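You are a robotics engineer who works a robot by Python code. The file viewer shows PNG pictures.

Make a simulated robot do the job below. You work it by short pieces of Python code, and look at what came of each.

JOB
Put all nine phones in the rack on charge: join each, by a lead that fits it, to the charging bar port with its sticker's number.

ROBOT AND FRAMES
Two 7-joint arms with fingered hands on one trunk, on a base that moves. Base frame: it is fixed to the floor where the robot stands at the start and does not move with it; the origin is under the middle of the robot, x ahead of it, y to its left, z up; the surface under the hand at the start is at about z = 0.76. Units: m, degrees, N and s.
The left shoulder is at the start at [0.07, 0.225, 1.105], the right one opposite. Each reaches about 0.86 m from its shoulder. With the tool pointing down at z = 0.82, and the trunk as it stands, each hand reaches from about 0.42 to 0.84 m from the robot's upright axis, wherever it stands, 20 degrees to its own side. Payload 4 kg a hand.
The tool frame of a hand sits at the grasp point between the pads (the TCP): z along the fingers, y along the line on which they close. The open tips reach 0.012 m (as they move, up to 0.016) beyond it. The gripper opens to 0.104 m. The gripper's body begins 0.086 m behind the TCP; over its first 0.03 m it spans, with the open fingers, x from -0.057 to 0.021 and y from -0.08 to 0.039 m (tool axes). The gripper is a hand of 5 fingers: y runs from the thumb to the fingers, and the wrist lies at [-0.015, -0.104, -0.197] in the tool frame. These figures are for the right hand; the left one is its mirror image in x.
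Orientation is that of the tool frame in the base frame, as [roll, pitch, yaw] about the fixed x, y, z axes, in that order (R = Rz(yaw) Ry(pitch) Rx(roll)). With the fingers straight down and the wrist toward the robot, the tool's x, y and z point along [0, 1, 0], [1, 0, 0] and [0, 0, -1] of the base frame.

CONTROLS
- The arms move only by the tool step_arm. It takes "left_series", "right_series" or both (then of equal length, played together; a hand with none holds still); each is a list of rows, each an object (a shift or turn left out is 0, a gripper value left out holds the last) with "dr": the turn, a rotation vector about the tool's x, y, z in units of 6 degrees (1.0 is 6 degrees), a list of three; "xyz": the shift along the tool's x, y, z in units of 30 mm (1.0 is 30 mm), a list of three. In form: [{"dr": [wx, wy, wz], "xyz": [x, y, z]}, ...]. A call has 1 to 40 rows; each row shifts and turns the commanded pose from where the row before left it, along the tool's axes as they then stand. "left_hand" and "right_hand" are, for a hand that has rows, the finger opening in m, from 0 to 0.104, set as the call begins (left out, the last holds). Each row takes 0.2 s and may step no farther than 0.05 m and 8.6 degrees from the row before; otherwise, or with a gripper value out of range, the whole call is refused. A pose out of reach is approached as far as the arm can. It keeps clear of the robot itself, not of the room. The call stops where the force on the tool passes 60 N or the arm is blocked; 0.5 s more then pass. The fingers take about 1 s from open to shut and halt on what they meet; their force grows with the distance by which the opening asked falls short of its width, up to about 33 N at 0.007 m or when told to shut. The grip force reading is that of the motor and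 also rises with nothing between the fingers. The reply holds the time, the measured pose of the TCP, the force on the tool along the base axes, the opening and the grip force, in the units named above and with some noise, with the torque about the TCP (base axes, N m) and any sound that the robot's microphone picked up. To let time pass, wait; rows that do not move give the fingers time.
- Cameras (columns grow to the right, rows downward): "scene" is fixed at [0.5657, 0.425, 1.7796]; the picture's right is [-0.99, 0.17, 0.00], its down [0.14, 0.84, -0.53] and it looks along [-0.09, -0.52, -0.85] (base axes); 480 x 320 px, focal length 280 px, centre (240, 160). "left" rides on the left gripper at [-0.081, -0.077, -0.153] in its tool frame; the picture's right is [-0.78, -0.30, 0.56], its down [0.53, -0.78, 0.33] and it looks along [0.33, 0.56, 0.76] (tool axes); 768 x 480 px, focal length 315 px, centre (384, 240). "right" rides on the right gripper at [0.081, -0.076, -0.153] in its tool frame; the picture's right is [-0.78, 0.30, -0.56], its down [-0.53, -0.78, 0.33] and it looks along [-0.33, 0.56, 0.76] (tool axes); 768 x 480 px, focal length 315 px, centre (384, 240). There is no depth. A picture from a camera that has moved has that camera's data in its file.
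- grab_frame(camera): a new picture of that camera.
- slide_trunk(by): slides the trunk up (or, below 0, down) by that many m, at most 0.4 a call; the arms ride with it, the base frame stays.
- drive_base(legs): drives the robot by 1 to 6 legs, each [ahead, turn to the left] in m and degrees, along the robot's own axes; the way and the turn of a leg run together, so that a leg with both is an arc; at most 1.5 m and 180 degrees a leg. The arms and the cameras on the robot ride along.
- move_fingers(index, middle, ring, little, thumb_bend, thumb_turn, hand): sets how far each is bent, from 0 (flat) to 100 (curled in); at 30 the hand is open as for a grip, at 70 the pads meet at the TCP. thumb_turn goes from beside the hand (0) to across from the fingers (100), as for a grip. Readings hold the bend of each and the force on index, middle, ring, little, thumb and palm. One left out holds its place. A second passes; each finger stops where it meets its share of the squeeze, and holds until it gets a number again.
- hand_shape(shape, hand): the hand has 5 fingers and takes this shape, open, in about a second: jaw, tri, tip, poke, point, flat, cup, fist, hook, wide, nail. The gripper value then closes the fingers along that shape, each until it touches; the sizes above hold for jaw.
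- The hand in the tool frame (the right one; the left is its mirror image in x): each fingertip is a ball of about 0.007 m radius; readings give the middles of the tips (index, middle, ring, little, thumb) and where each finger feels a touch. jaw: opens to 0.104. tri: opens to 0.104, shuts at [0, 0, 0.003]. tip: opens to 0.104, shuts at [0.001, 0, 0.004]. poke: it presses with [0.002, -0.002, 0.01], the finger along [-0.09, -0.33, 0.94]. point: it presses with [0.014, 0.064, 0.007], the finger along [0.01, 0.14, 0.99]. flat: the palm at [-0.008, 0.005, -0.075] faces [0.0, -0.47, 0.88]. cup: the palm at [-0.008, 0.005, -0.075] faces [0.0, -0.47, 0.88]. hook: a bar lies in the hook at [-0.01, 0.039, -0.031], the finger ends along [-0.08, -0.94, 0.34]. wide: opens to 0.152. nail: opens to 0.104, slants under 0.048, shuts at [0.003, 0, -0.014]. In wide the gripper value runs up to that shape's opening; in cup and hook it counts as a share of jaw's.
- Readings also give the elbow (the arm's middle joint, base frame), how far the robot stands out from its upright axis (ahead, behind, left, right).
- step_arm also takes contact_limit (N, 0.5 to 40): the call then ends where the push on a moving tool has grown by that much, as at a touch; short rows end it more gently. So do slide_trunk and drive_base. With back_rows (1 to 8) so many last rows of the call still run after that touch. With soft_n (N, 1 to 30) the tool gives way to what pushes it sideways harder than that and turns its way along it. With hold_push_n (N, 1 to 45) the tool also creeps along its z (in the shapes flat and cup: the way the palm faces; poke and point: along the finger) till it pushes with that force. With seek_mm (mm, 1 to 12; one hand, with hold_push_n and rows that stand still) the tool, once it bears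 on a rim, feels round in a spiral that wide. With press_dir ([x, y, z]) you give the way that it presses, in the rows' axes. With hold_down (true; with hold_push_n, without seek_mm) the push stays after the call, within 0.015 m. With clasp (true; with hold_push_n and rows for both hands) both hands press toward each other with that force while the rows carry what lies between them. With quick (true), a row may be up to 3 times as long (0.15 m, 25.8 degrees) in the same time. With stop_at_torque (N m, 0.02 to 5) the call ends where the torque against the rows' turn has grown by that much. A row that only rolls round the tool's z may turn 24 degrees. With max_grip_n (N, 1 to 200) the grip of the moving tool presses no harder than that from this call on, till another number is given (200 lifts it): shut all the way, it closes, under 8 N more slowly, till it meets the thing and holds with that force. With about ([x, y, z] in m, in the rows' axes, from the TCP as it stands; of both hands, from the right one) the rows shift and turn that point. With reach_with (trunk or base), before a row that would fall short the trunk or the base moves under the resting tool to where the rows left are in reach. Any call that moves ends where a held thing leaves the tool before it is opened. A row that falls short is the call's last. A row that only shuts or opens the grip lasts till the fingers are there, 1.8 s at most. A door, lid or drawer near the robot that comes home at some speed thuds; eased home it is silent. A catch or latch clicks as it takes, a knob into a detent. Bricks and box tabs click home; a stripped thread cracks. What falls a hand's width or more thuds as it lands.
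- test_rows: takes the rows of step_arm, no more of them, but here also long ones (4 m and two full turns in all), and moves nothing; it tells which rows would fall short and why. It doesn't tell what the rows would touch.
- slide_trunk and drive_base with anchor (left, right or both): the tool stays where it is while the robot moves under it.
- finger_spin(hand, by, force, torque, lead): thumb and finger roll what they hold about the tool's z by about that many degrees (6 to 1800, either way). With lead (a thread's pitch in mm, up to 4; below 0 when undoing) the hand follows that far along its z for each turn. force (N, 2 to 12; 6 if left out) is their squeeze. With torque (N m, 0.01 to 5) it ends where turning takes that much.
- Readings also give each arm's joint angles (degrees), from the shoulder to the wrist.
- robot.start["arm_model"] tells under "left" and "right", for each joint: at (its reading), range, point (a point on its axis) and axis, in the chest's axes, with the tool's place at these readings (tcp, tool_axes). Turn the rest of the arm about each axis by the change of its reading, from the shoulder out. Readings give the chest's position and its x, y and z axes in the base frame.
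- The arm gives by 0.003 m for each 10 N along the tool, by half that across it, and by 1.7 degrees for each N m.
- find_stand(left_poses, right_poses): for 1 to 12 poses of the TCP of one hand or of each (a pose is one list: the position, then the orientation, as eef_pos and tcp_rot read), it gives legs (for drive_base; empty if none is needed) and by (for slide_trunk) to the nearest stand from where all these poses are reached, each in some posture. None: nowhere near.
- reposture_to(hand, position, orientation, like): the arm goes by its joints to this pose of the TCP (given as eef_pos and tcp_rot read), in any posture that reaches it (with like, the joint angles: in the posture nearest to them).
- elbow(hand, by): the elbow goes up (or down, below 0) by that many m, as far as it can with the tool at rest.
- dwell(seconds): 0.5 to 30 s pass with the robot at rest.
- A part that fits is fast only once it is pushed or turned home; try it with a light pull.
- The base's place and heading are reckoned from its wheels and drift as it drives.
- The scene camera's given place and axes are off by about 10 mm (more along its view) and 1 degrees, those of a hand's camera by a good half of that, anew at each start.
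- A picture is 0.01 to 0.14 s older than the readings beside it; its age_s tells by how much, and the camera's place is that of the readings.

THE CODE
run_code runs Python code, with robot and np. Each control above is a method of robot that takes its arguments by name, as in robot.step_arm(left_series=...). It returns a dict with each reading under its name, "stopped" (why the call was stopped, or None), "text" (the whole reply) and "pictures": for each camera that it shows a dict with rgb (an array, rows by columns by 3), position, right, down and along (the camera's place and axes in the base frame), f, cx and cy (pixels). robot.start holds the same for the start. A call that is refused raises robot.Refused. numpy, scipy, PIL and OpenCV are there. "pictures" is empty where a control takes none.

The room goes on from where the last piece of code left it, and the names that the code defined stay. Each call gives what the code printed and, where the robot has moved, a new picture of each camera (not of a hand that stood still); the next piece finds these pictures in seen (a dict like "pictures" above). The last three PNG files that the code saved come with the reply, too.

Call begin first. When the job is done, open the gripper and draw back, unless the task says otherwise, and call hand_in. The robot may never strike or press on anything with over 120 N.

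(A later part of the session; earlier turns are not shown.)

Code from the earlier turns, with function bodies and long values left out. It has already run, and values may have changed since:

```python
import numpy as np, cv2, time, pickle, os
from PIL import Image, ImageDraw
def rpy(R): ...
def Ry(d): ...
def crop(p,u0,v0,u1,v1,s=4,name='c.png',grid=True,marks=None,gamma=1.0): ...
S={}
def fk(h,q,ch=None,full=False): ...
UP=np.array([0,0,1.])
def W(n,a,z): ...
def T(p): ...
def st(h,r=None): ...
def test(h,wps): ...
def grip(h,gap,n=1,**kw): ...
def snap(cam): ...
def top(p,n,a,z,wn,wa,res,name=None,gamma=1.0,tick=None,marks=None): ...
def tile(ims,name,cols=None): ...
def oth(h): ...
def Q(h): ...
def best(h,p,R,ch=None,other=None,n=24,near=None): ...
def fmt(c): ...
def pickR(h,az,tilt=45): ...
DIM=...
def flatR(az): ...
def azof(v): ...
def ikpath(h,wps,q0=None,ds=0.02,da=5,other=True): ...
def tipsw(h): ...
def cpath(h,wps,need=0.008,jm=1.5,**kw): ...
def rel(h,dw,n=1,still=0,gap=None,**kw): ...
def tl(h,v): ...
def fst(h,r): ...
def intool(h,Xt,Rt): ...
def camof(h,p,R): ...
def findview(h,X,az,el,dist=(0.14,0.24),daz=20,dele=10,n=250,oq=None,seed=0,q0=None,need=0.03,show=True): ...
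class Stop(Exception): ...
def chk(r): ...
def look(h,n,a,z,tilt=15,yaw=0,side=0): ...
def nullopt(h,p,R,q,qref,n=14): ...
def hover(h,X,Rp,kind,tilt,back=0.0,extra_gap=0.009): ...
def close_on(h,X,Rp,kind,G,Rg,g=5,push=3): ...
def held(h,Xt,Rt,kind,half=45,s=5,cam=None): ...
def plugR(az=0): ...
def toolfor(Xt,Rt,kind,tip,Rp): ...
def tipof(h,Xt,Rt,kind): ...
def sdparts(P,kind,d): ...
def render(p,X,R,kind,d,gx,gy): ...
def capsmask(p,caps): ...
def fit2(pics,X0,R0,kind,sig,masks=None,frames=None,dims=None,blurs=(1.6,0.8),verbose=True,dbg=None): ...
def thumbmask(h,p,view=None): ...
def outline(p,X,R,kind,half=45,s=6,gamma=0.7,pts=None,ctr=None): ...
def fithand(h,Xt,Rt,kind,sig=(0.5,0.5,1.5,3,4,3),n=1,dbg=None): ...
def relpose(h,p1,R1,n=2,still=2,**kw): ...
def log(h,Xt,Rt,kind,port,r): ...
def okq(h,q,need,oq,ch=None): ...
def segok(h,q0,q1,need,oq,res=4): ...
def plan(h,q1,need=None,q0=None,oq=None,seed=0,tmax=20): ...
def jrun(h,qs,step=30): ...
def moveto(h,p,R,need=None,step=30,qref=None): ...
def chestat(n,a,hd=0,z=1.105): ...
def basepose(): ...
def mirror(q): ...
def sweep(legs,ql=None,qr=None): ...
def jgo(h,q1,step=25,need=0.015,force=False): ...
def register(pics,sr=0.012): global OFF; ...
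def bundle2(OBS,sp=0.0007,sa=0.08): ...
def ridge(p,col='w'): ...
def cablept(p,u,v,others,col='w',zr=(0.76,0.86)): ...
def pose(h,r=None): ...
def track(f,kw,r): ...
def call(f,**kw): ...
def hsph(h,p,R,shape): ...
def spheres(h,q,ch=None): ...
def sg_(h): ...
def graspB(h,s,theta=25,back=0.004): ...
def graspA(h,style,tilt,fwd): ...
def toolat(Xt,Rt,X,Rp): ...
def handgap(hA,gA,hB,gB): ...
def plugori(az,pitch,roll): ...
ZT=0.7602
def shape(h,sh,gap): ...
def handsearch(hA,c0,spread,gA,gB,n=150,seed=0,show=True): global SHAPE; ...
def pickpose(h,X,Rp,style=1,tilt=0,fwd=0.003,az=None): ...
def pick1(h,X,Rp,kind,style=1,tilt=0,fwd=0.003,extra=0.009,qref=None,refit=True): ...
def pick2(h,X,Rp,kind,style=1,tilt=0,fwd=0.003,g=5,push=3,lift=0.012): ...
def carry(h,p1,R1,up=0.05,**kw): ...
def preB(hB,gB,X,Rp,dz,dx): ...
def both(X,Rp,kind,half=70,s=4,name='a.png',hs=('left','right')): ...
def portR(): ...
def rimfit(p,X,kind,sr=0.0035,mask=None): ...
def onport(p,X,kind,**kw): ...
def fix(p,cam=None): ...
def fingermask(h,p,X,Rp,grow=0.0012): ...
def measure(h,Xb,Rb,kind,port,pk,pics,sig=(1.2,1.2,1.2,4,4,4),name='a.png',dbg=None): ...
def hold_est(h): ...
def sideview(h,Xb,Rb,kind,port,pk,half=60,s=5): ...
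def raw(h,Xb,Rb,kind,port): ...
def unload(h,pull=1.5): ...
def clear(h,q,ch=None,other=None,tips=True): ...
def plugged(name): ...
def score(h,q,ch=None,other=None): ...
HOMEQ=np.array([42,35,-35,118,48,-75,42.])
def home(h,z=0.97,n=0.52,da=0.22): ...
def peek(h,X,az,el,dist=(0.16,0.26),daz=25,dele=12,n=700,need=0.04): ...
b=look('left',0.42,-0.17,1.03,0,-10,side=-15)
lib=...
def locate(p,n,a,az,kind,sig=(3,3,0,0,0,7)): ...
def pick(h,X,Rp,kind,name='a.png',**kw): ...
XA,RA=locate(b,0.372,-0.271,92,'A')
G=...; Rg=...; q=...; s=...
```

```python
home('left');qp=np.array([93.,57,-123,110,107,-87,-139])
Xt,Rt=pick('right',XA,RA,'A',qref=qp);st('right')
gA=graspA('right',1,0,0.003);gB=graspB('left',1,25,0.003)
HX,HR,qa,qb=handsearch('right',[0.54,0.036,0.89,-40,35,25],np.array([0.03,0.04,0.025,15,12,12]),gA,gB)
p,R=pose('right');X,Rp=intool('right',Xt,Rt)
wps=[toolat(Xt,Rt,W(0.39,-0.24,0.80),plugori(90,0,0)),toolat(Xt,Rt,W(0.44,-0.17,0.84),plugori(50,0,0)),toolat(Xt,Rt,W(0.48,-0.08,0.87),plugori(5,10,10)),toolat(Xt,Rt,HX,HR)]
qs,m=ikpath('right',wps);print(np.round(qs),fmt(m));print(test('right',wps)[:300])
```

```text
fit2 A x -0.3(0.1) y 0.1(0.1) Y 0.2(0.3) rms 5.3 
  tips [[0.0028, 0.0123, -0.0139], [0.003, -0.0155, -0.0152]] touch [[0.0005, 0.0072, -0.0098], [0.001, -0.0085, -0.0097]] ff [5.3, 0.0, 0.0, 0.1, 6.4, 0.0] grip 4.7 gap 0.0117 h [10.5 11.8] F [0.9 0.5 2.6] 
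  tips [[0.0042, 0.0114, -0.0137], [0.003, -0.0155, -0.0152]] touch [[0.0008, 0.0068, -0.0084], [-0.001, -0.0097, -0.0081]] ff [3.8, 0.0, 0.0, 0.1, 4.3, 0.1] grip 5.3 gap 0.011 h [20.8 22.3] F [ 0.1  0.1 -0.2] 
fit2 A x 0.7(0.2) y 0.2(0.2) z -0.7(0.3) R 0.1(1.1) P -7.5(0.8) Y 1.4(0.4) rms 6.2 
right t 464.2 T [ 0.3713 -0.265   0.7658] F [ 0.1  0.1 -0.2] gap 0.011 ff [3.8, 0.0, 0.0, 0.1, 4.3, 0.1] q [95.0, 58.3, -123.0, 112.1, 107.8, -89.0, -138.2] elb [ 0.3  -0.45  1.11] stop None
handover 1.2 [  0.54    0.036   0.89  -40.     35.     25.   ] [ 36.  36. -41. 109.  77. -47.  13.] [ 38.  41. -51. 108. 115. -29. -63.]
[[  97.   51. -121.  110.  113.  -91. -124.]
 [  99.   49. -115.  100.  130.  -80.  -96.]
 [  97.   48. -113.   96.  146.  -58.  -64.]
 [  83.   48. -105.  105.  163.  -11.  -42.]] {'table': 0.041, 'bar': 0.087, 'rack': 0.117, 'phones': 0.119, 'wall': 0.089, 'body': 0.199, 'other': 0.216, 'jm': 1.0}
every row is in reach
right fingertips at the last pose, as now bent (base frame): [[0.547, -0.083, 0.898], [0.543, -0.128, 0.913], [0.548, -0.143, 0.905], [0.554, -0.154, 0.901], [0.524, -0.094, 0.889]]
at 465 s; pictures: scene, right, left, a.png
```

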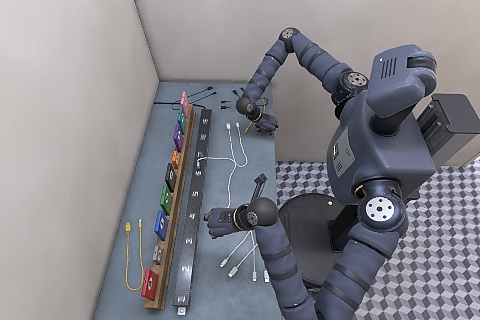

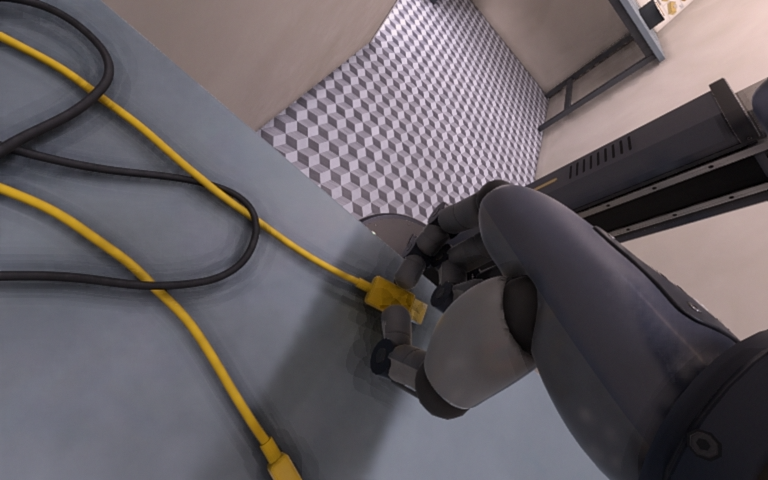

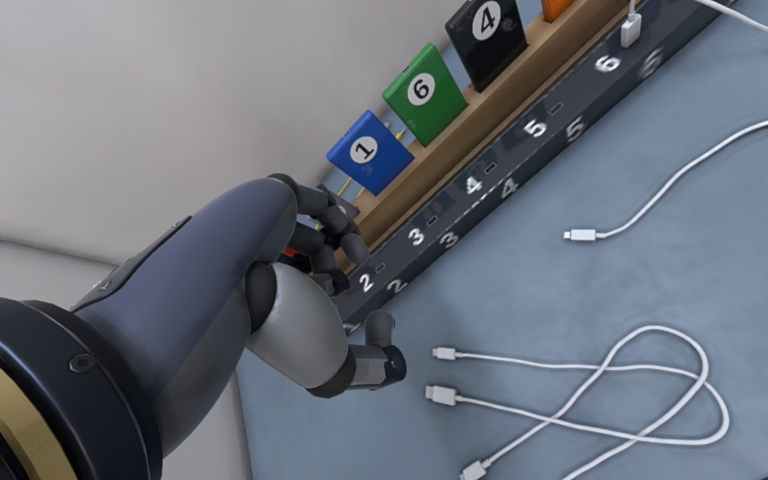

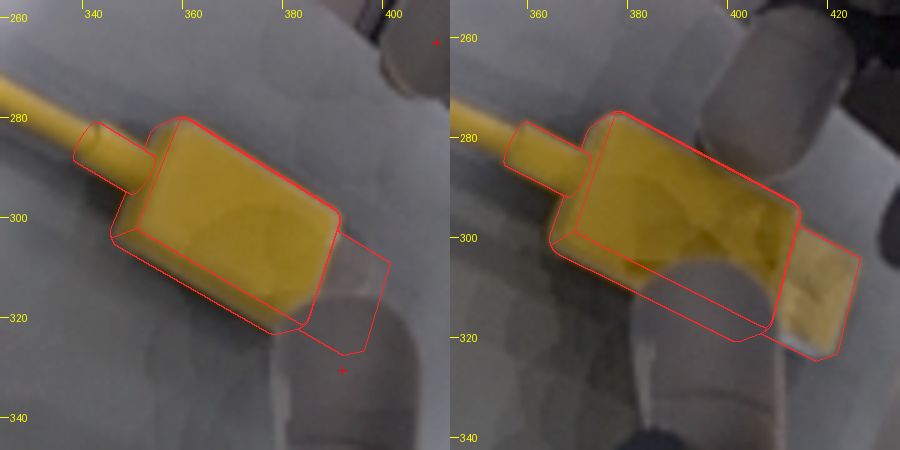

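```python
print(Xt)
lib=r'''
def putdown(h,Xt,Rt,kind,gap=None):
    X,Rp=intool(h,Xt,Rt);d=X[2]-(ZT+DIM[kind][2]/2)
    if d>0.008: chk(rel(h,[0,0,-(d-0.005)],int(d/0.008)+1,1))
    rel(h,[0,0,-0.009],9,contact_limit=1.8);X,Rp=intool(h,Xt,Rt)
    grip(h,gap or DIM[kind][1]+0.009,4,max_grip_n=200);chk(rel(h,[0,0,0.02],3,2))
    return np.array([X[0],X[1],ZT+DIM[kind][2]/2]),flatR(azof(Rp[:,0]))
def pick2(h,X,Rp,kind,style=1,tilt=0,fwd=0.003,g=5,push=3,lift=0.012):
    G,Rg=pickpose(h,X,Rp,style,tilt,fwd)
    chk(relpose(h,G+[0,0,0.004],Rg,n=3,still=2))
    r=rel(h,[0,0,-0.009],9,contact_limit=2.5);fst(h,r)
    for k in range(3):
        r=chk(rel(h,[0,0,0],5,hold_push_n=push,press_dir=tl(h,-UP)));ff=r[h+'_finger forces']
        if ff[0]+ff[4]>1.8: break
    fst(h,r);hh=(tipsw(h)[:,2]-ZT)*1e3
    if hh.min()>10.5: raise Stop('touched high')
    r=chk(rel(h,[0,0,0],3,gap=0.0,max_grip_n=g,hold_push_n=push,press_dir=tl(h,-UP)));fst(h,r)
    p,R=pose(h);Xt,Rt=R.T@(X-p),R.T@Rp;f=np.array(S[h+'_fingertips']);Xt[1]=(f[0,1]+f[4,1])/2+0.0003
    r=chk(rel(h,[0,0,lift],4,3));fst(h,r)
    if min(S[h+'_finger forces'][0],S[h+'_finger forces'][4])<0.5: raise Stop('empty')
    Xt,Rt,p=fithand(h,Xt,Rt,kind,sig=(0.7,0.3,0.7,3,3,3));print('  in hand',Xt)
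    return Xt,Rt,outline(p,*intool(h,Xt,Rt),kind,45,5)
def regrip(h,Xt,Rt,kind,**kw):
    X,Rp=putdown(h,Xt,Rt,kind);p=snap(h)
    X,Rp=fit2([p],X,Rp,kind,[2,2,0,0,0,4],masks=[thumbmask(h,p)],blurs=(2.2,0.8));i0=outline(p,X,Rp,kind,45,5,pts=tipsw(h))
    Xt,Rt,i1=pick2(h,X,Rp,kind,**kw);tile([i0,i1],'a.png');return Xt,Rt
'''
open('lib36.py','w').write(lib); exec(lib)
Xt,Rt=regrip('right',Xt,Rt,'A')
```

```text
[ 0.0048 -0.0012 -0.0067]
fit2 A x -0.3(0.1) y -0.6(0.1) Y 0.9(0.3) rms 5.5 
  tips [[0.0019, 0.0205, -0.0136], [0.0022, -0.0211, -0.0149]] touch [[0.0057, 0.0157, -0.0068]] ff [2.4, 0.0, 0.0, 0.1, 0.0, 0.0] grip 0.0 gap 0.0261 h [7.  8.3] F [-0.4 -0.8  2.3] stopped in row 9 (right hand): the force on the tool changed by as much as was asked; the commanded pose now lies on the row's line, as far along as the tool got
  tips [[0.0019, 0.0205, -0.0136], [0.0022, -0.0211, -0.0149]] touch [[0.0057, 0.0143, -0.0066]] ff [3.6, 0.0, 0.0, 0.0, 0.0, 0.0] grip 0.0 gap 0.0255 h [7.1 8.3] F [-0.2 -0.5  2.9] 
  tips [[0.0042, 0.0119, -0.0146], [0.0031, -0.0157, -0.0142]] touch [[0.0024, 0.0087, -0.0097], [0.0016, -0.0088, -0.0142]] ff [7.0, 0.0, 0.1, 0.0, 5.4, 0.1] grip 4.6 gap 0.0121 h [7.8 7.4] F [-0.2  0.5  2. ] 
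  tips [[0.0042, 0.0119, -0.0146], [0.0031, -0.0157, -0.0142]] touch [[0.0028, 0.0067, -0.0113], [0.0032, -0.0087, -0.0142]] ff [4.4, 0.0, 0.0, 0.1, 4.4, 0.0] grip 5.0 gap 0.0114 h [18.2 17.8] F [-0.  -0.4  0. ] 
fit2 A x 0.1(0.2) y 0.7(0.1) z 0.5(0.3) R -6.5(0.9) P -0.3(0.6) Y 0.4(0.4) rms 5.7 
  in hand [ 0.0064 -0.0009 -0.0114]
at 478 s; pictures: scene, a.png
```

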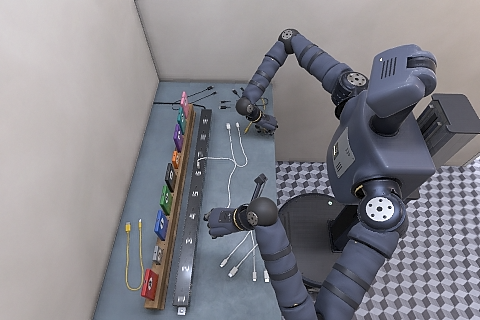

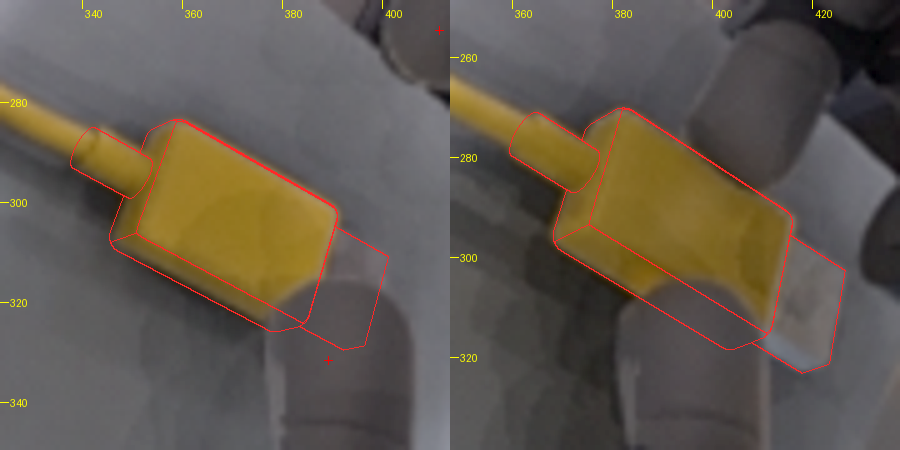

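```python
ims=[]
for n_,a_,z_,az in[(0.41,-0.18,0.80,75),(0.44,-0.09,0.83,55)]:
    r=chk(cpath('right',[toolat(Xt,Rt,W(n_,a_,z_),plugori(az,0,0))],ds=0.008,da=3,still=2));fst('right',r);st('right')
    ims.append(Image.fromarray(snap('right')['rgb']))
tile(ims,'a.png');crop(snap('scene'),190,70,290,200,7,'b.png')
```

```text
tips [[0.0042, 0.0119, -0.0146], [0.0031, -0.0157, -0.0142]] touch [[0.0018, 0.0069, -0.0125], [0.0028, -0.0083, -0.0136]] ff [4.4, 0.1, 0.0, 0.1, 4.5, 0.1] grip 4.9 gap 0.0114 h [44.3 40.8] F [0.  0.3 0.3] 
right t 481.4 T [ 0.4098 -0.174   0.7886] F [0.  0.3 0.3] gap 0.0114 ff [4.4, 0.1, 0.0, 0.1, 4.5, 0.1] q [89.9, 47.3, -114.1, 99.5, 125.8, -86.0, -121.1] elb [ 0.35 -0.41  1.1 ] stop None
  tips [[0.0035, 0.0125, -0.0134], [0.0031, -0.0157, -0.0142]] touch [[0.0008, 0.0071, -0.0124], [0.0026, -0.0094, -0.0143]] ff [5.4, 0.1, 0.0, 0.0, 5.6, 0.0] grip 5.1 gap 0.011 h [73.2 70.9] F [-0.3  0.4 -0.3] 
right t 485.3 T [ 0.4408 -0.0828  0.8187] F [-0.3  0.4 -0.3] gap 0.011 ff [5.4, 0.1, 0.0, 0.0, 5.6, 0.0] q [91.1, 40.1, -110.6, 96.7, 134.0, -74.2, -102.4] elb [ 0.38 -0.38  1.11] stop None
at 486 s; pictures: scene, right, a.png, b.png
```

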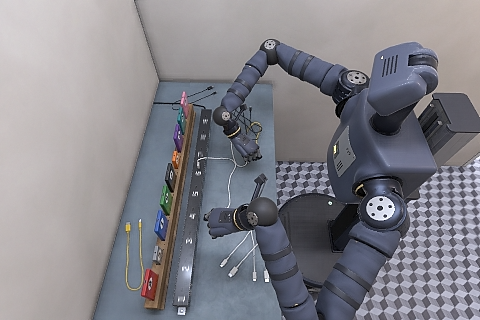

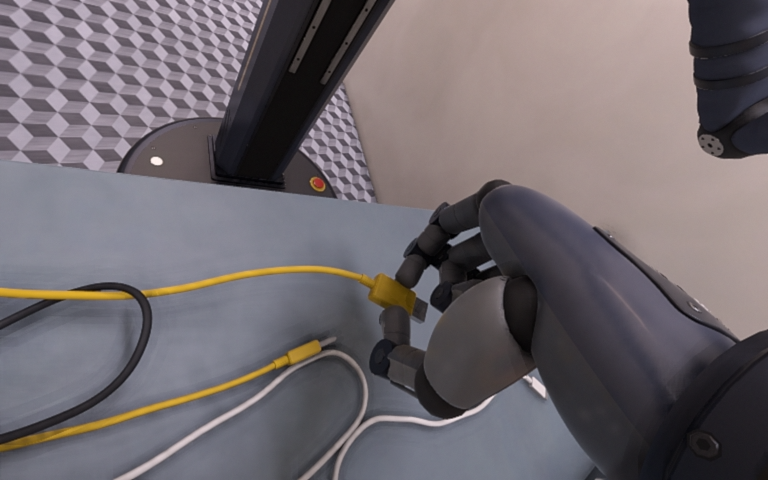

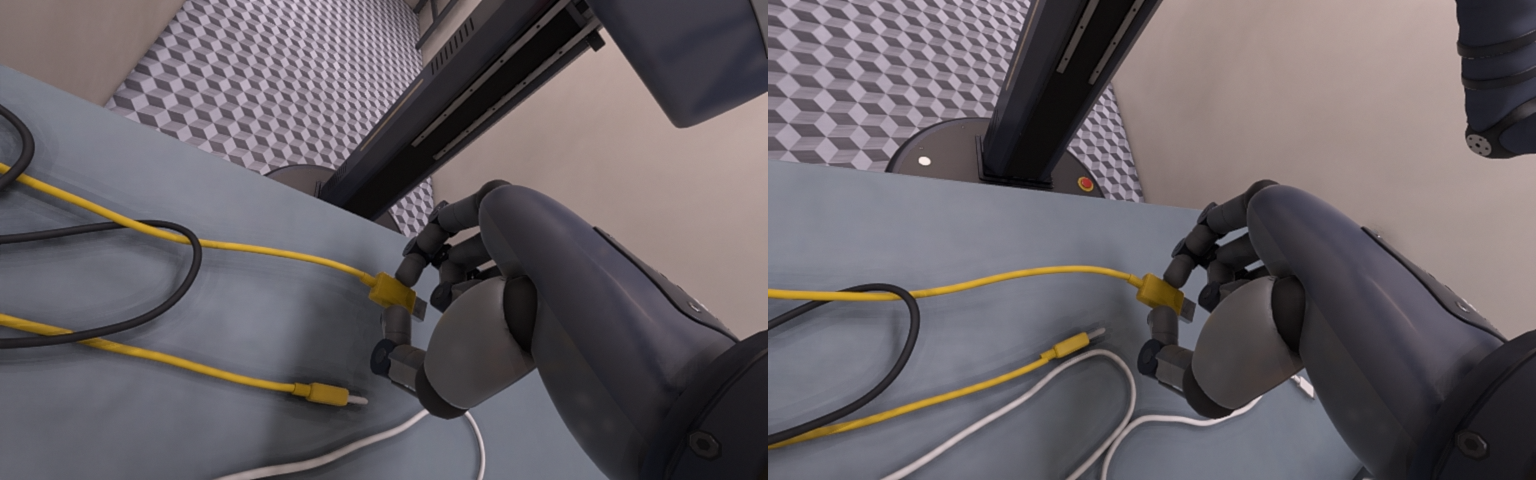

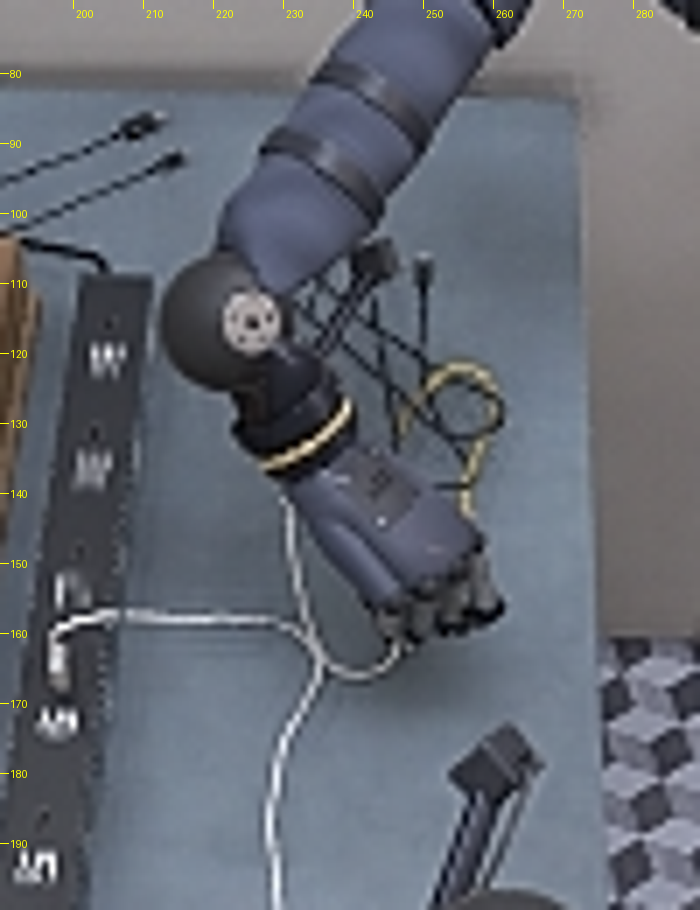

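```python
lib=r'''
def setelbow(h,q):
    dz=fk(h,q,None,True)[2][3][2]-fk(h,Q(h),None,True)[2][3][2]
    if abs(dz)>0.02:
        try: chk(call(robot.elbow,hand=h,by=float(dz)))
        except robot.Refused as e: print('  elbow:',e)
def approachB(hA,Xt,Rt,kind,gB,qb,name='a.png'):
    hB=oth(hA);shape(hB,'tip',0.024)
    Xt,Rt,p=fithand(hA,Xt,Rt,kind,sig=(0.5,0.3,0.5,3,4,3));X,Rp=intool(hA,Xt,Rt)
    moveto(hB,*preB(hB,gB,X,Rp,0.07,0.04),qref=qb,need={'other':0.025})
    chk(relpose(hB,*preB(hB,gB,X,Rp,0.03,0.012),n=6))
    ps,ims=both(X,Rp,kind,70,5,name);return Xt,Rt,ps
def takeB(hA,Xt,Rt,kind,gB,name='a.png',gmax=25):
    hB=oth(hA);X,Rp=intool(hA,Xt,Rt)
    r=chk(relpose(hB,*preB(hB,gB,X,Rp,0.0,0.0),n=6));ps,im1=both(X,Rp,kind,50,5,None)
    if max(r[hB+'_finger forces'][:5])>0.8: fst(hB,r);tile(im1,name);raise Stop('bumped')
    chk(grip(hB,DIM[kind][2]+0.006,3));r=chk(grip(hB,0.0,5,max_grip_n=10));fst(hB,r)
    if min(r[hB+'_finger forces'][0],r[hB+'_finger forces'][4])<1.5: tile(im1+both(X,Rp,kind,50,5,None)[1],name,4);raise Stop('no hold')
    p,R=pose(hB);Xb,Rb=R.T@(X-p),R.T@Rp;Xb[1]+=0.0005
    grip(hA,0.032,4,max_grip_n=200);r=chk(grip(hB,0.0,5,max_grip_n=gmax));fst(hB,r)
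    ps,im2=both(X,Rp,kind,50,5,None);tile(im1+im2,name,4)
    chk(rel(hA,Rp[:,0]*0.025+Rp[:,2]*0.012,3,0));r=chk(rel(hA,Rp[:,0]*0.01+Rp[:,2]*0.05,3,1))
    return Xb,Rb
'''
open('lib37.py','w').write(lib); exec(lib)
HX,HR,qa,qb=handsearch('right',[0.50,-0.03,0.89,-35,35,25],np.array([0.025,0.03,0.02,15,12,12]),gA,gB)
r=chk(cpath('right',[toolat(Xt,Rt,W(0.47,-0.06,0.86),plugori(10,5,5))],ds=0.008,da=3,still=1));st('right')
chk(call(robot.elbow,hand='right',by=-0.08));st('right')
r=chk(cpath('right',[toolat(Xt,Rt,HX,HR)],ds=0.008,da=3,still=2));setelbow('right',qa);fst('right',r);st('right')
Xt,Rt,ps_=approachB('right',Xt,Rt,'A',gB,qb)
```

```text
handover 1.19 [  0.5   -0.03   0.89 -35.    35.    25.  ] [ 29.  47. -35. 113.  95. -47.  -2.] [ 45.  39. -69. 116.  57. -11.  -6.]
right t 490.2 T [ 0.4755 -0.0572  0.8488] F [ 0.1 -0.9 -0.5] gap 0.011 ff [5.4, 0.0, 0.0, 0.0, 5.5, 0.0] q [93.7, 49.7, -111.0, 104.0, 138.0, -47.9, -70.0] elb [ 0.34 -0.42  1.12] stop None
right t 491.9 T [ 0.4753 -0.0573  0.8485] F [ 0.6  0.3 -0.4] gap 0.011 ff [5.3, 0.1, 0.1, 0.0, 5.4, 0.1] q [71.0, 51.2, -81.7, 103.8, 119.8, -59.5, -58.6] elb [ 0.33 -0.43  1.04] stop None
  tips [[0.0039, 0.0117, -0.0146], [0.0013, -0.0146, -0.0144]] touch [[0.0019, 0.0069, -0.0121], [0.0018, -0.009, -0.0121]] ff [5.4, 0.0, 0.0, 0.0, 5.5, 0.1] grip 4.7 gap 0.0115 h [135.3 123.7] F [ 0.3 -0.3 -0.2] 
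right t 499.4 T [ 0.5038 -0.0222  0.8781] F [-0.1  0.1 -0.4] gap 0.0114 ff [4.4, 0.1, 0.0, 0.1, 4.5, 0.0] q [25.9, 50.5, -37.7, 115.4, 95.4, -35.7, -4.2] elb [ 0.22 -0.43  0.92] stop None
fit2 A x 1.1(0.1) y -0.4(0.1) z -2.0(0.2) R -1.0(0.4) P -16.9(0.5) Y 2.5(0.3) rms 7.6
at 516 s; pictures: scene, right, left, a.png
```

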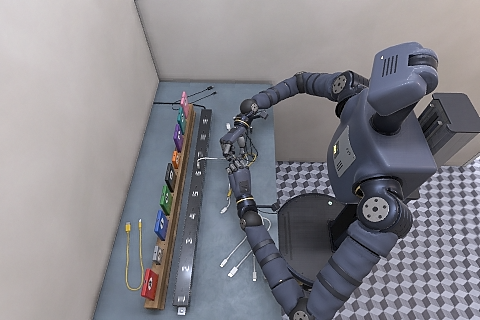

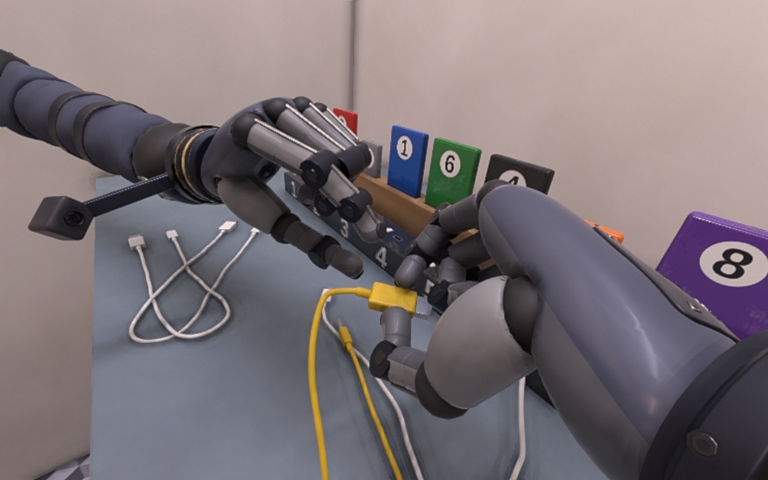

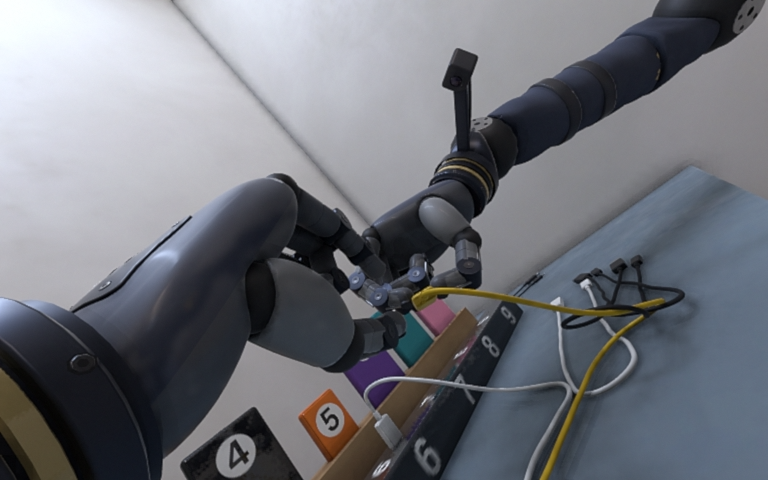

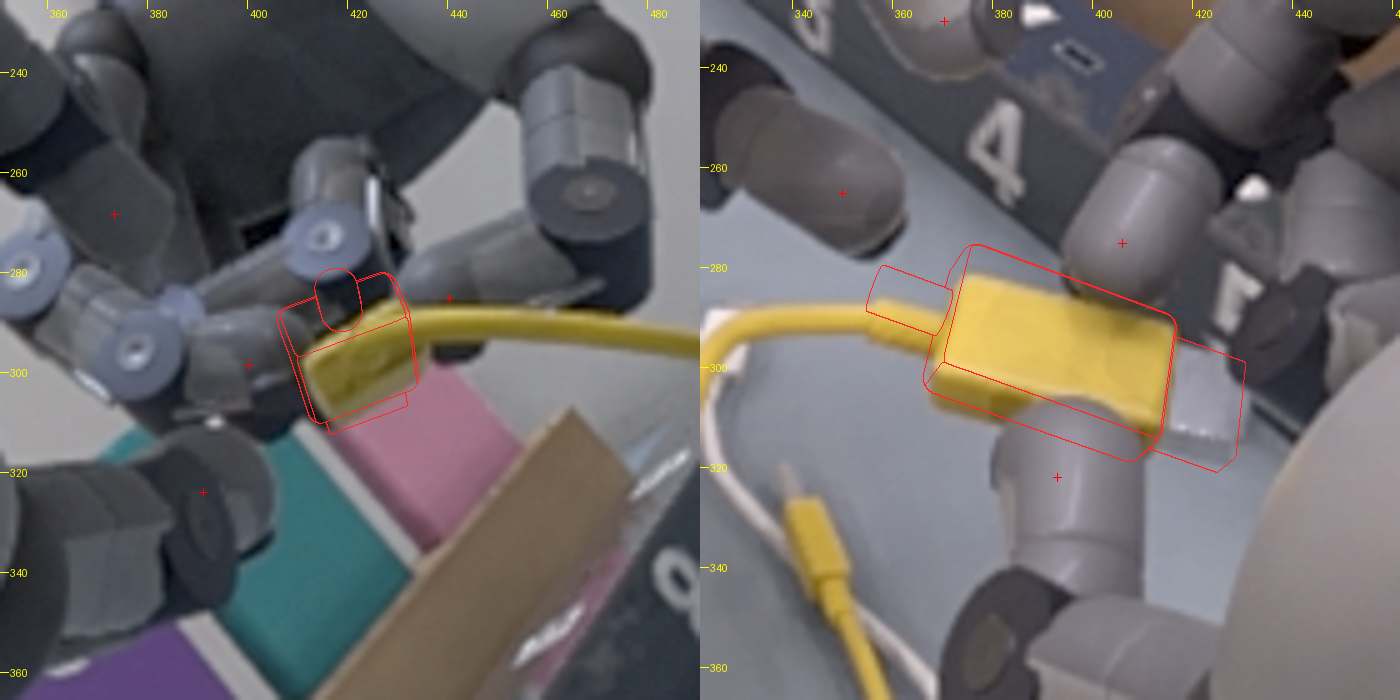

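```python
lib=r'''
def fitboth(hA,Xt,Rt,kind,sig=(0.7,0.5,1.2,8,10,6),ps=None,name='a.png',blurs=(2.5,1.4,0.8)):
    ps=ps or [snap('left'),snap('right')];X,Rp=intool(hA,Xt,Rt)
    ms=[thumbmask(hA,p) if p['cam']==hA else None for p in ps]
    X,Rp=fit2(ps,X,Rp,kind,sig,masks=ms,blurs=blurs);p,R=pose(hA)
    tile([outline(q,X,Rp,kind,50,6,pts=np.vstack([tipsw('left'),tipsw('right')])) for q in ps],name)
    return R.T@(X-p),R.T@Rp
'''
open('lib38.py','w').write(lib); exec(lib)
Xt,Rt=fitboth('right',Xt-Rt[:,2]*0.001,Rt@Ry(-8),'A',ps=ps_);print(Xt,rpy(gA[1].T@Rt));fst('right',call(robot.dwell,seconds=0.5))
held('right',Xt,Rt,'A',50,6).save('b.png')
X,Rp=intool('right',Xt,Rt);print(handgap('right',(Xt,Rt),'left',gB),test('left',[preB('left',gB,X,Rp,0.03,0.012),preB('left',gB,X,Rp,0,0)])[:100],fmt(ikpath('left',[preB('left',gB,X,Rp,0.03,0.012),preB('left',gB,X,Rp,0,0)])[1]))
```

```text
fit2 A x 0.7(0.0) y -0.1(0.0) z -1.9(0.1) R -11.3(0.3) P 0.1(0.3) Y 0.6(0.2) rms 9.2 
[ 0.0036 -0.0018 -0.0071] [-20.0695 -23.8581   6.9095]
  tips [[0.0033, 0.013, -0.0133], [0.0033, -0.0164, -0.015]] touch [[-0.0007, 0.0071, -0.0096], [0.0001, -0.011, -0.0088]] ff [2.7, 0.0, 0.0, 0.0, 2.8, 0.0] grip 3.3 gap 0.0118 h [134.6 123.4] F [-0.  -0.2  0.3] 
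(np.float64(0.0028), 4, 4, np.float64(0.069)) every row is in reach
left fingertips at the last pose, as now bent (base frame): [[0.482, -0.137, 0 {'table': 0.024, 'bar': 0.137, 'rack': 0.187, 'phones': 0.2, 'wall': 0.137, 'body': 0.152, 'other': 0.001, 'jm': 34.79}
at 517 s; pictures: scene, a.png, b.png
```

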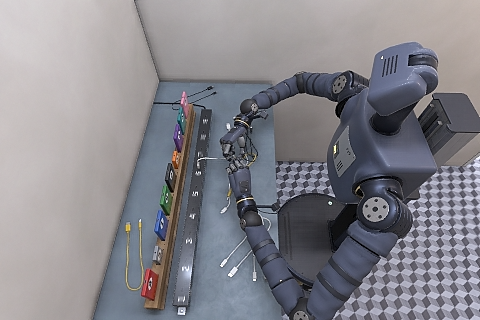

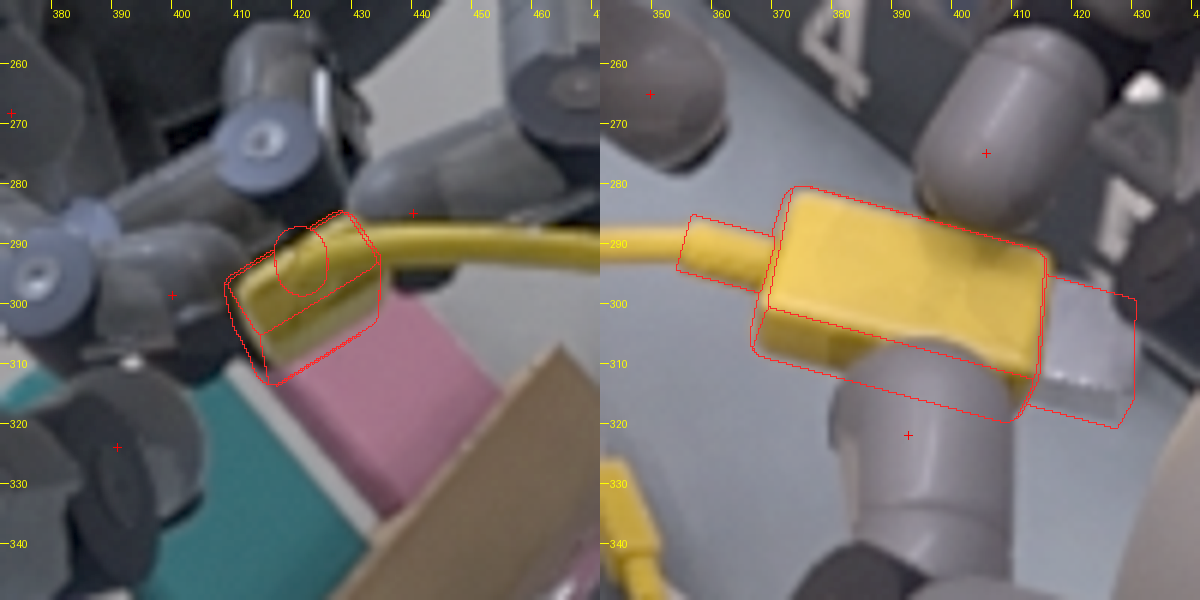

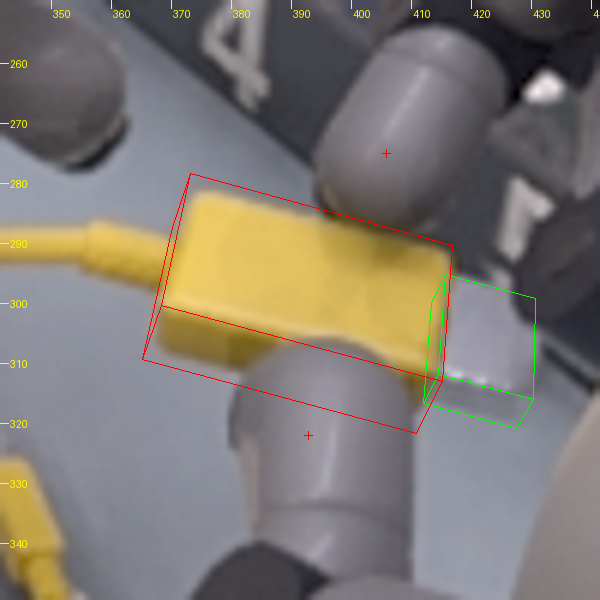

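```python
gB2=graspB('left',1,25,0.004)
chk(relpose('left',*preB('left',gB2,X,Rp,0.028,0.010),n=5,still=0))
Xb,Rb=takeB('right',Xt,Rt,'A',gB2);print(Xb)
```

```text
tips [[-0.0008, 0.0094, 0.003], [-0.0008, -0.01, 0.0015]] touch [[-0.0011, 0.0038, 0.0019], [-0.0009, -0.0043, 0.0028]] ff [6.1, 0.0, 0.0, 0.0, 7.2, 0.0] grip 10.1 gap 0.0113 h [135.  116.6] F [-0.4  0.8 -0. ] 
  tips [[0.0002, 0.008, 0.0033], [-0.0011, -0.0081, 0.0016]] touch [[-0.0012, 0.0048, 0.0019], [-0.0008, -0.003, 0.0019]] ff [20.4, 0.1, 0.0, 0.0, 20.5, 0.0] grip 25.1 gap 0.009 h [133.8 118.5] F [-0.2 -0.1  0. ] 
[ 0.0019 -0.0005  0.0069]
at 528 s; pictures: scene, right, left, a.png
```

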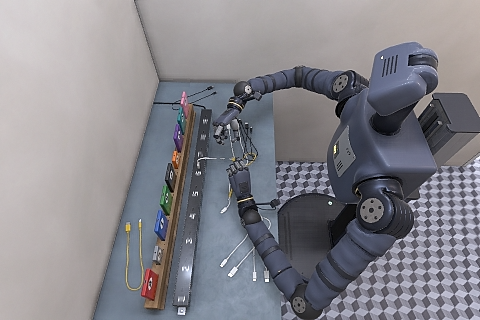

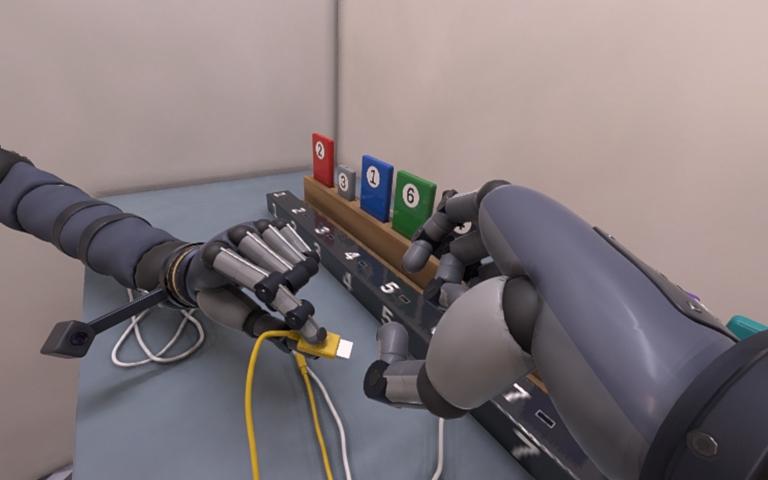

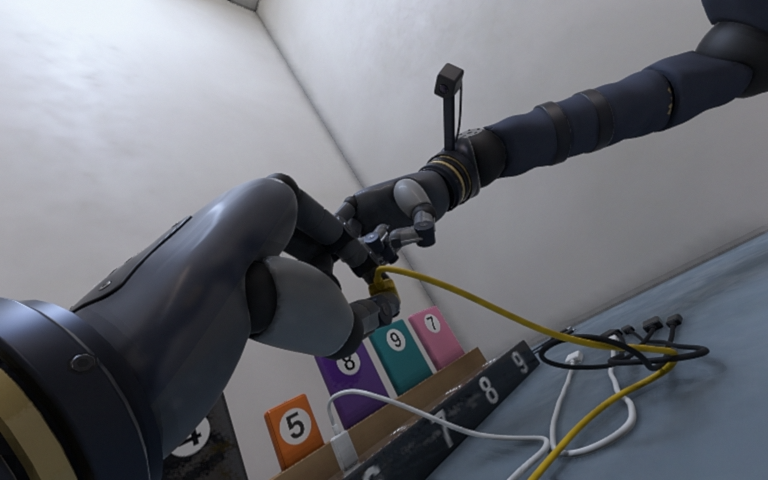

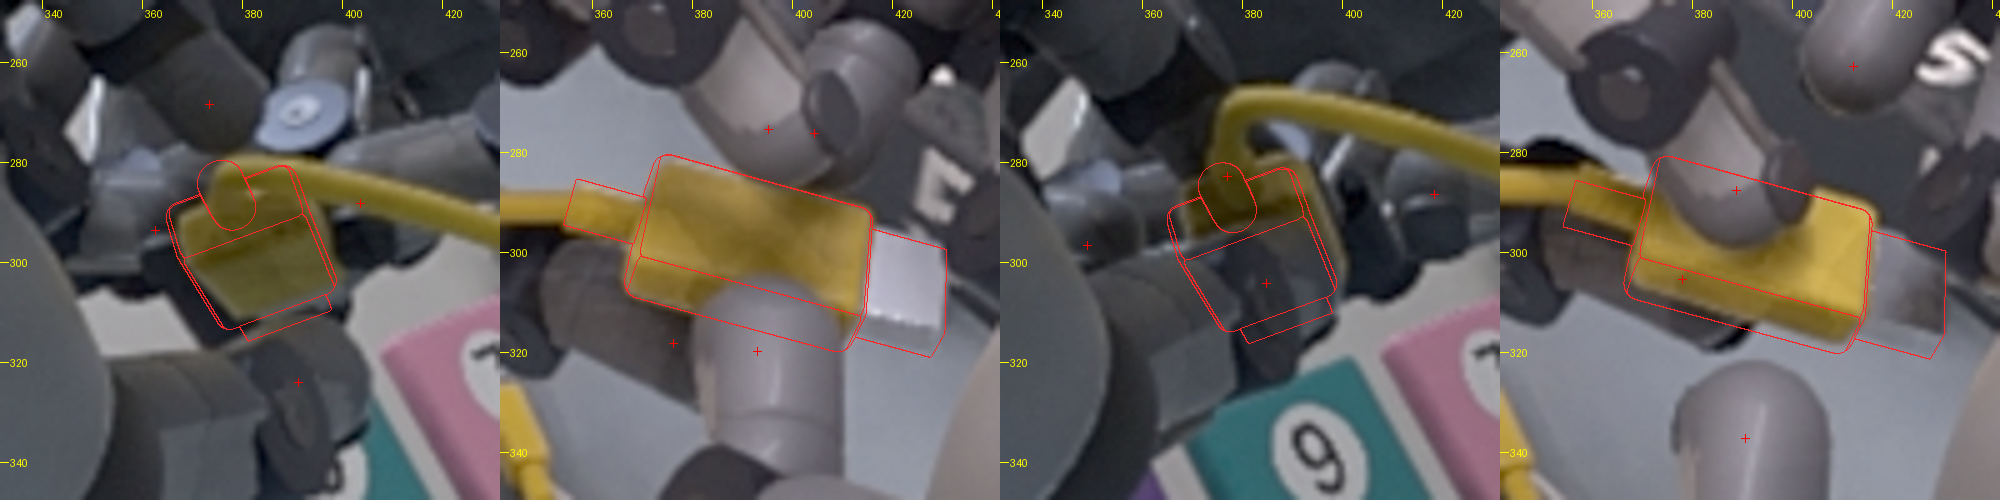

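```python
chk(rel('right',W(-0.0,-0.04,0.04),3,0))
a=look('right',0.46,-0.25,1.10,5,-30,side=10);st('right')
top(a,0.48,-0.2,0.763,0.34,0.6,0.0005,'a.png',gamma=0.8)
```

```text
Traceback (most recent call last):
  File "code73", line 3, in <module>
    a=look('right',0.46,-0.25,1.10,5,-30,side=10);st('right')
Stop: poor posture [-17. 144. -14. 135. 155.  -4.  60.] {'table': 0.15, 'bar': 0.195, 'rack': 0.242, 'phones': 0.253, 'wall': 0.155, 'body': 0.222, 'other': 0.173, 'soft': 0.198}
at 529 s; pictures: scene, right
```

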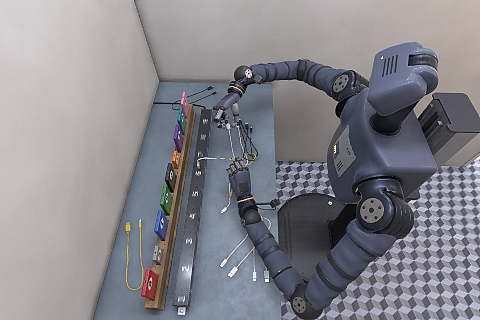

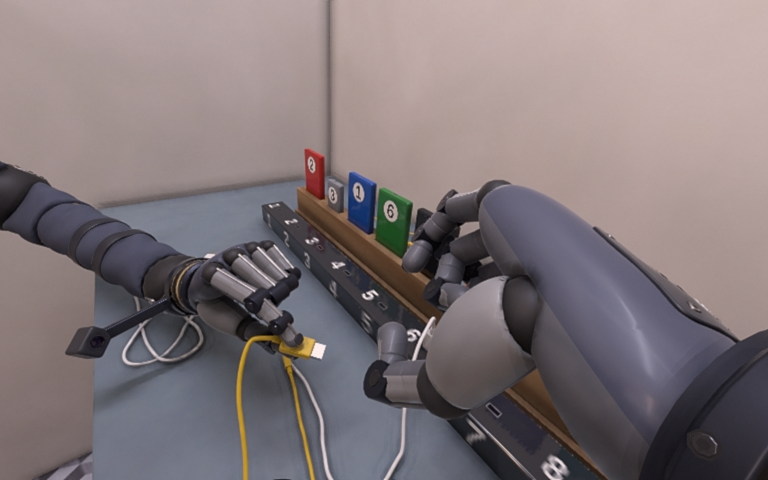

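```python
moveto('right',W(0.55,-0.33,0.90),pickR('right',-90,0),qref=HOMEQ);a=snap('right');st('right')
top(a,0.48,-0.2,0.763,0.34,0.6,0.0005,'a.png',gamma=0.8)
```

```text
right t 533.8 T [ 0.5498 -0.33    0.8992] F [-0.2 -0.3 -0.3] gap 0.032 ff [0.1, 0.0, 0.1, 0.0, 0.0, 0.1] q [20.7, 51.0, 0.7, 116.2, 48.4, -91.4, 20.0] elb [ 0.21 -0.44  0.92] stop None
at 534 s; pictures: scene, right, a.png
```

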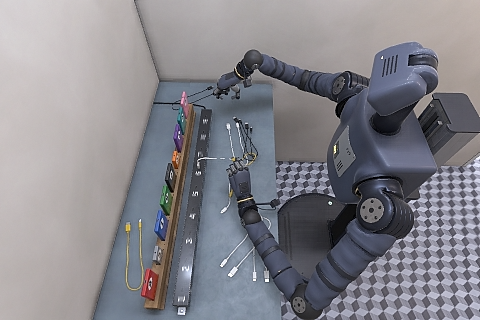

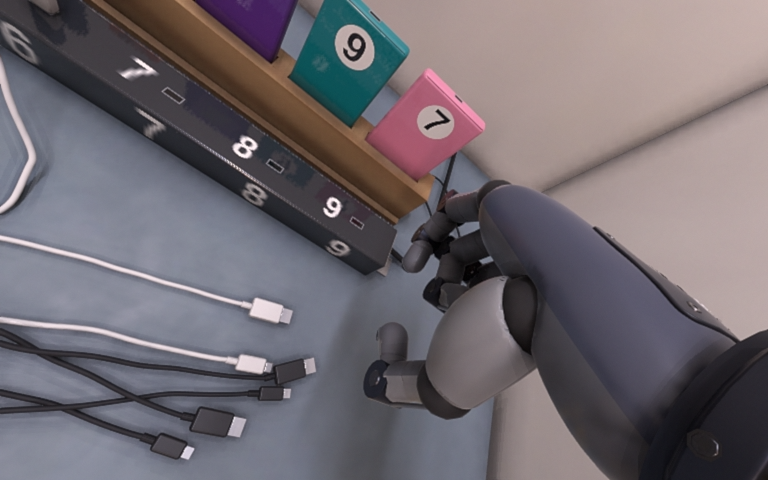

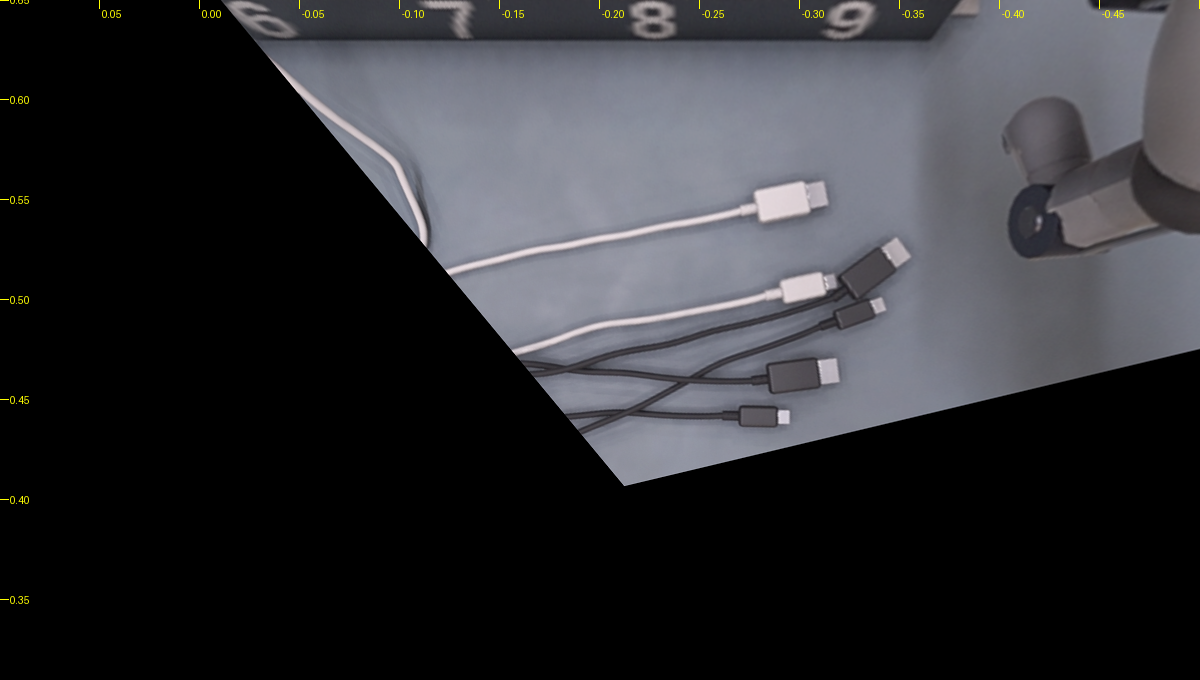

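```python
Xa,Ra=locate(a,0.513,-0.335,-48,'A');Xc,Rc_=locate(a,0.462,-0.297,-85,'A')
d=Xa-Xc;L=np.linalg.norm(d);shape('right','tip',L-0.016);f=np.array(S['right_fingertips']);print(L,f[[0,4]])
Rg=pickR('right',azof(d)-90,0);nail=np.array([0,(f[0,1]+f[4,1])/2,0.012]);G=(Xa+Xc)/2+[0,0,0.004]-Rg@nail
moveto('right',G+[0,0,0.05],Rg,qref=HOMEQ);chk(cpath('right',[(G+[0,0,0.005],Rg)],still=1))
r=rel('right',[0,0,-0.01],10,contact_limit=3);fst('right',r)
r=rel('right',[0,0,0],6,hold_push_n=6,press_dir=tl('right',-UP));fst('right',r)
crop(snap('right'),280,200,500,420,4,'a.png',gamma=0.7)
```

```text
fit2 A x -1.9(0.1) y 0.9(0.1) Y -2.8(0.3) rms 6.1 
  at [ 0.5124 -0.333   0.7642] az -50.8
fit2 A x -0.4(0.0) y -0.1(0.0) Y 2.1(0.1) rms 5.7 
  at [ 0.4619 -0.2966  0.7642] az -82.9
0.06226702088100339 [[-0.0004  0.0303  0.0035]
 [-0.0002 -0.0316  0.0029]]
  tips [[0.0008, 0.0299, 0.003], [-0.0002, -0.0316, 0.0029]] touch [] ff [0.0, 0.1, 0.0, 0.0, 0.0, 0.0] grip 0.1 gap 0.0474 h [15.7 15.8] F [0.1 0.3 1. ] stopped in row 8 (right hand): the force on the tool changed by as much as was asked; the commanded pose now lies on the row's line, as far along as the tool got
  tips [[0.0003, 0.0295, 0.0032], [-0.0002, -0.0316, 0.0029]] touch [[0.003, 0.0321, 0.0116], [0.0029, -0.0348, 0.0119]] ff [4.8, 0.0, 0.0, 0.1, 1.1, 0.1] grip 0.0 gap 0.0463 h [16.4 16.3] F [0.3 0.  5. ]
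at 545 s; pictures: scene, right, a.png
```

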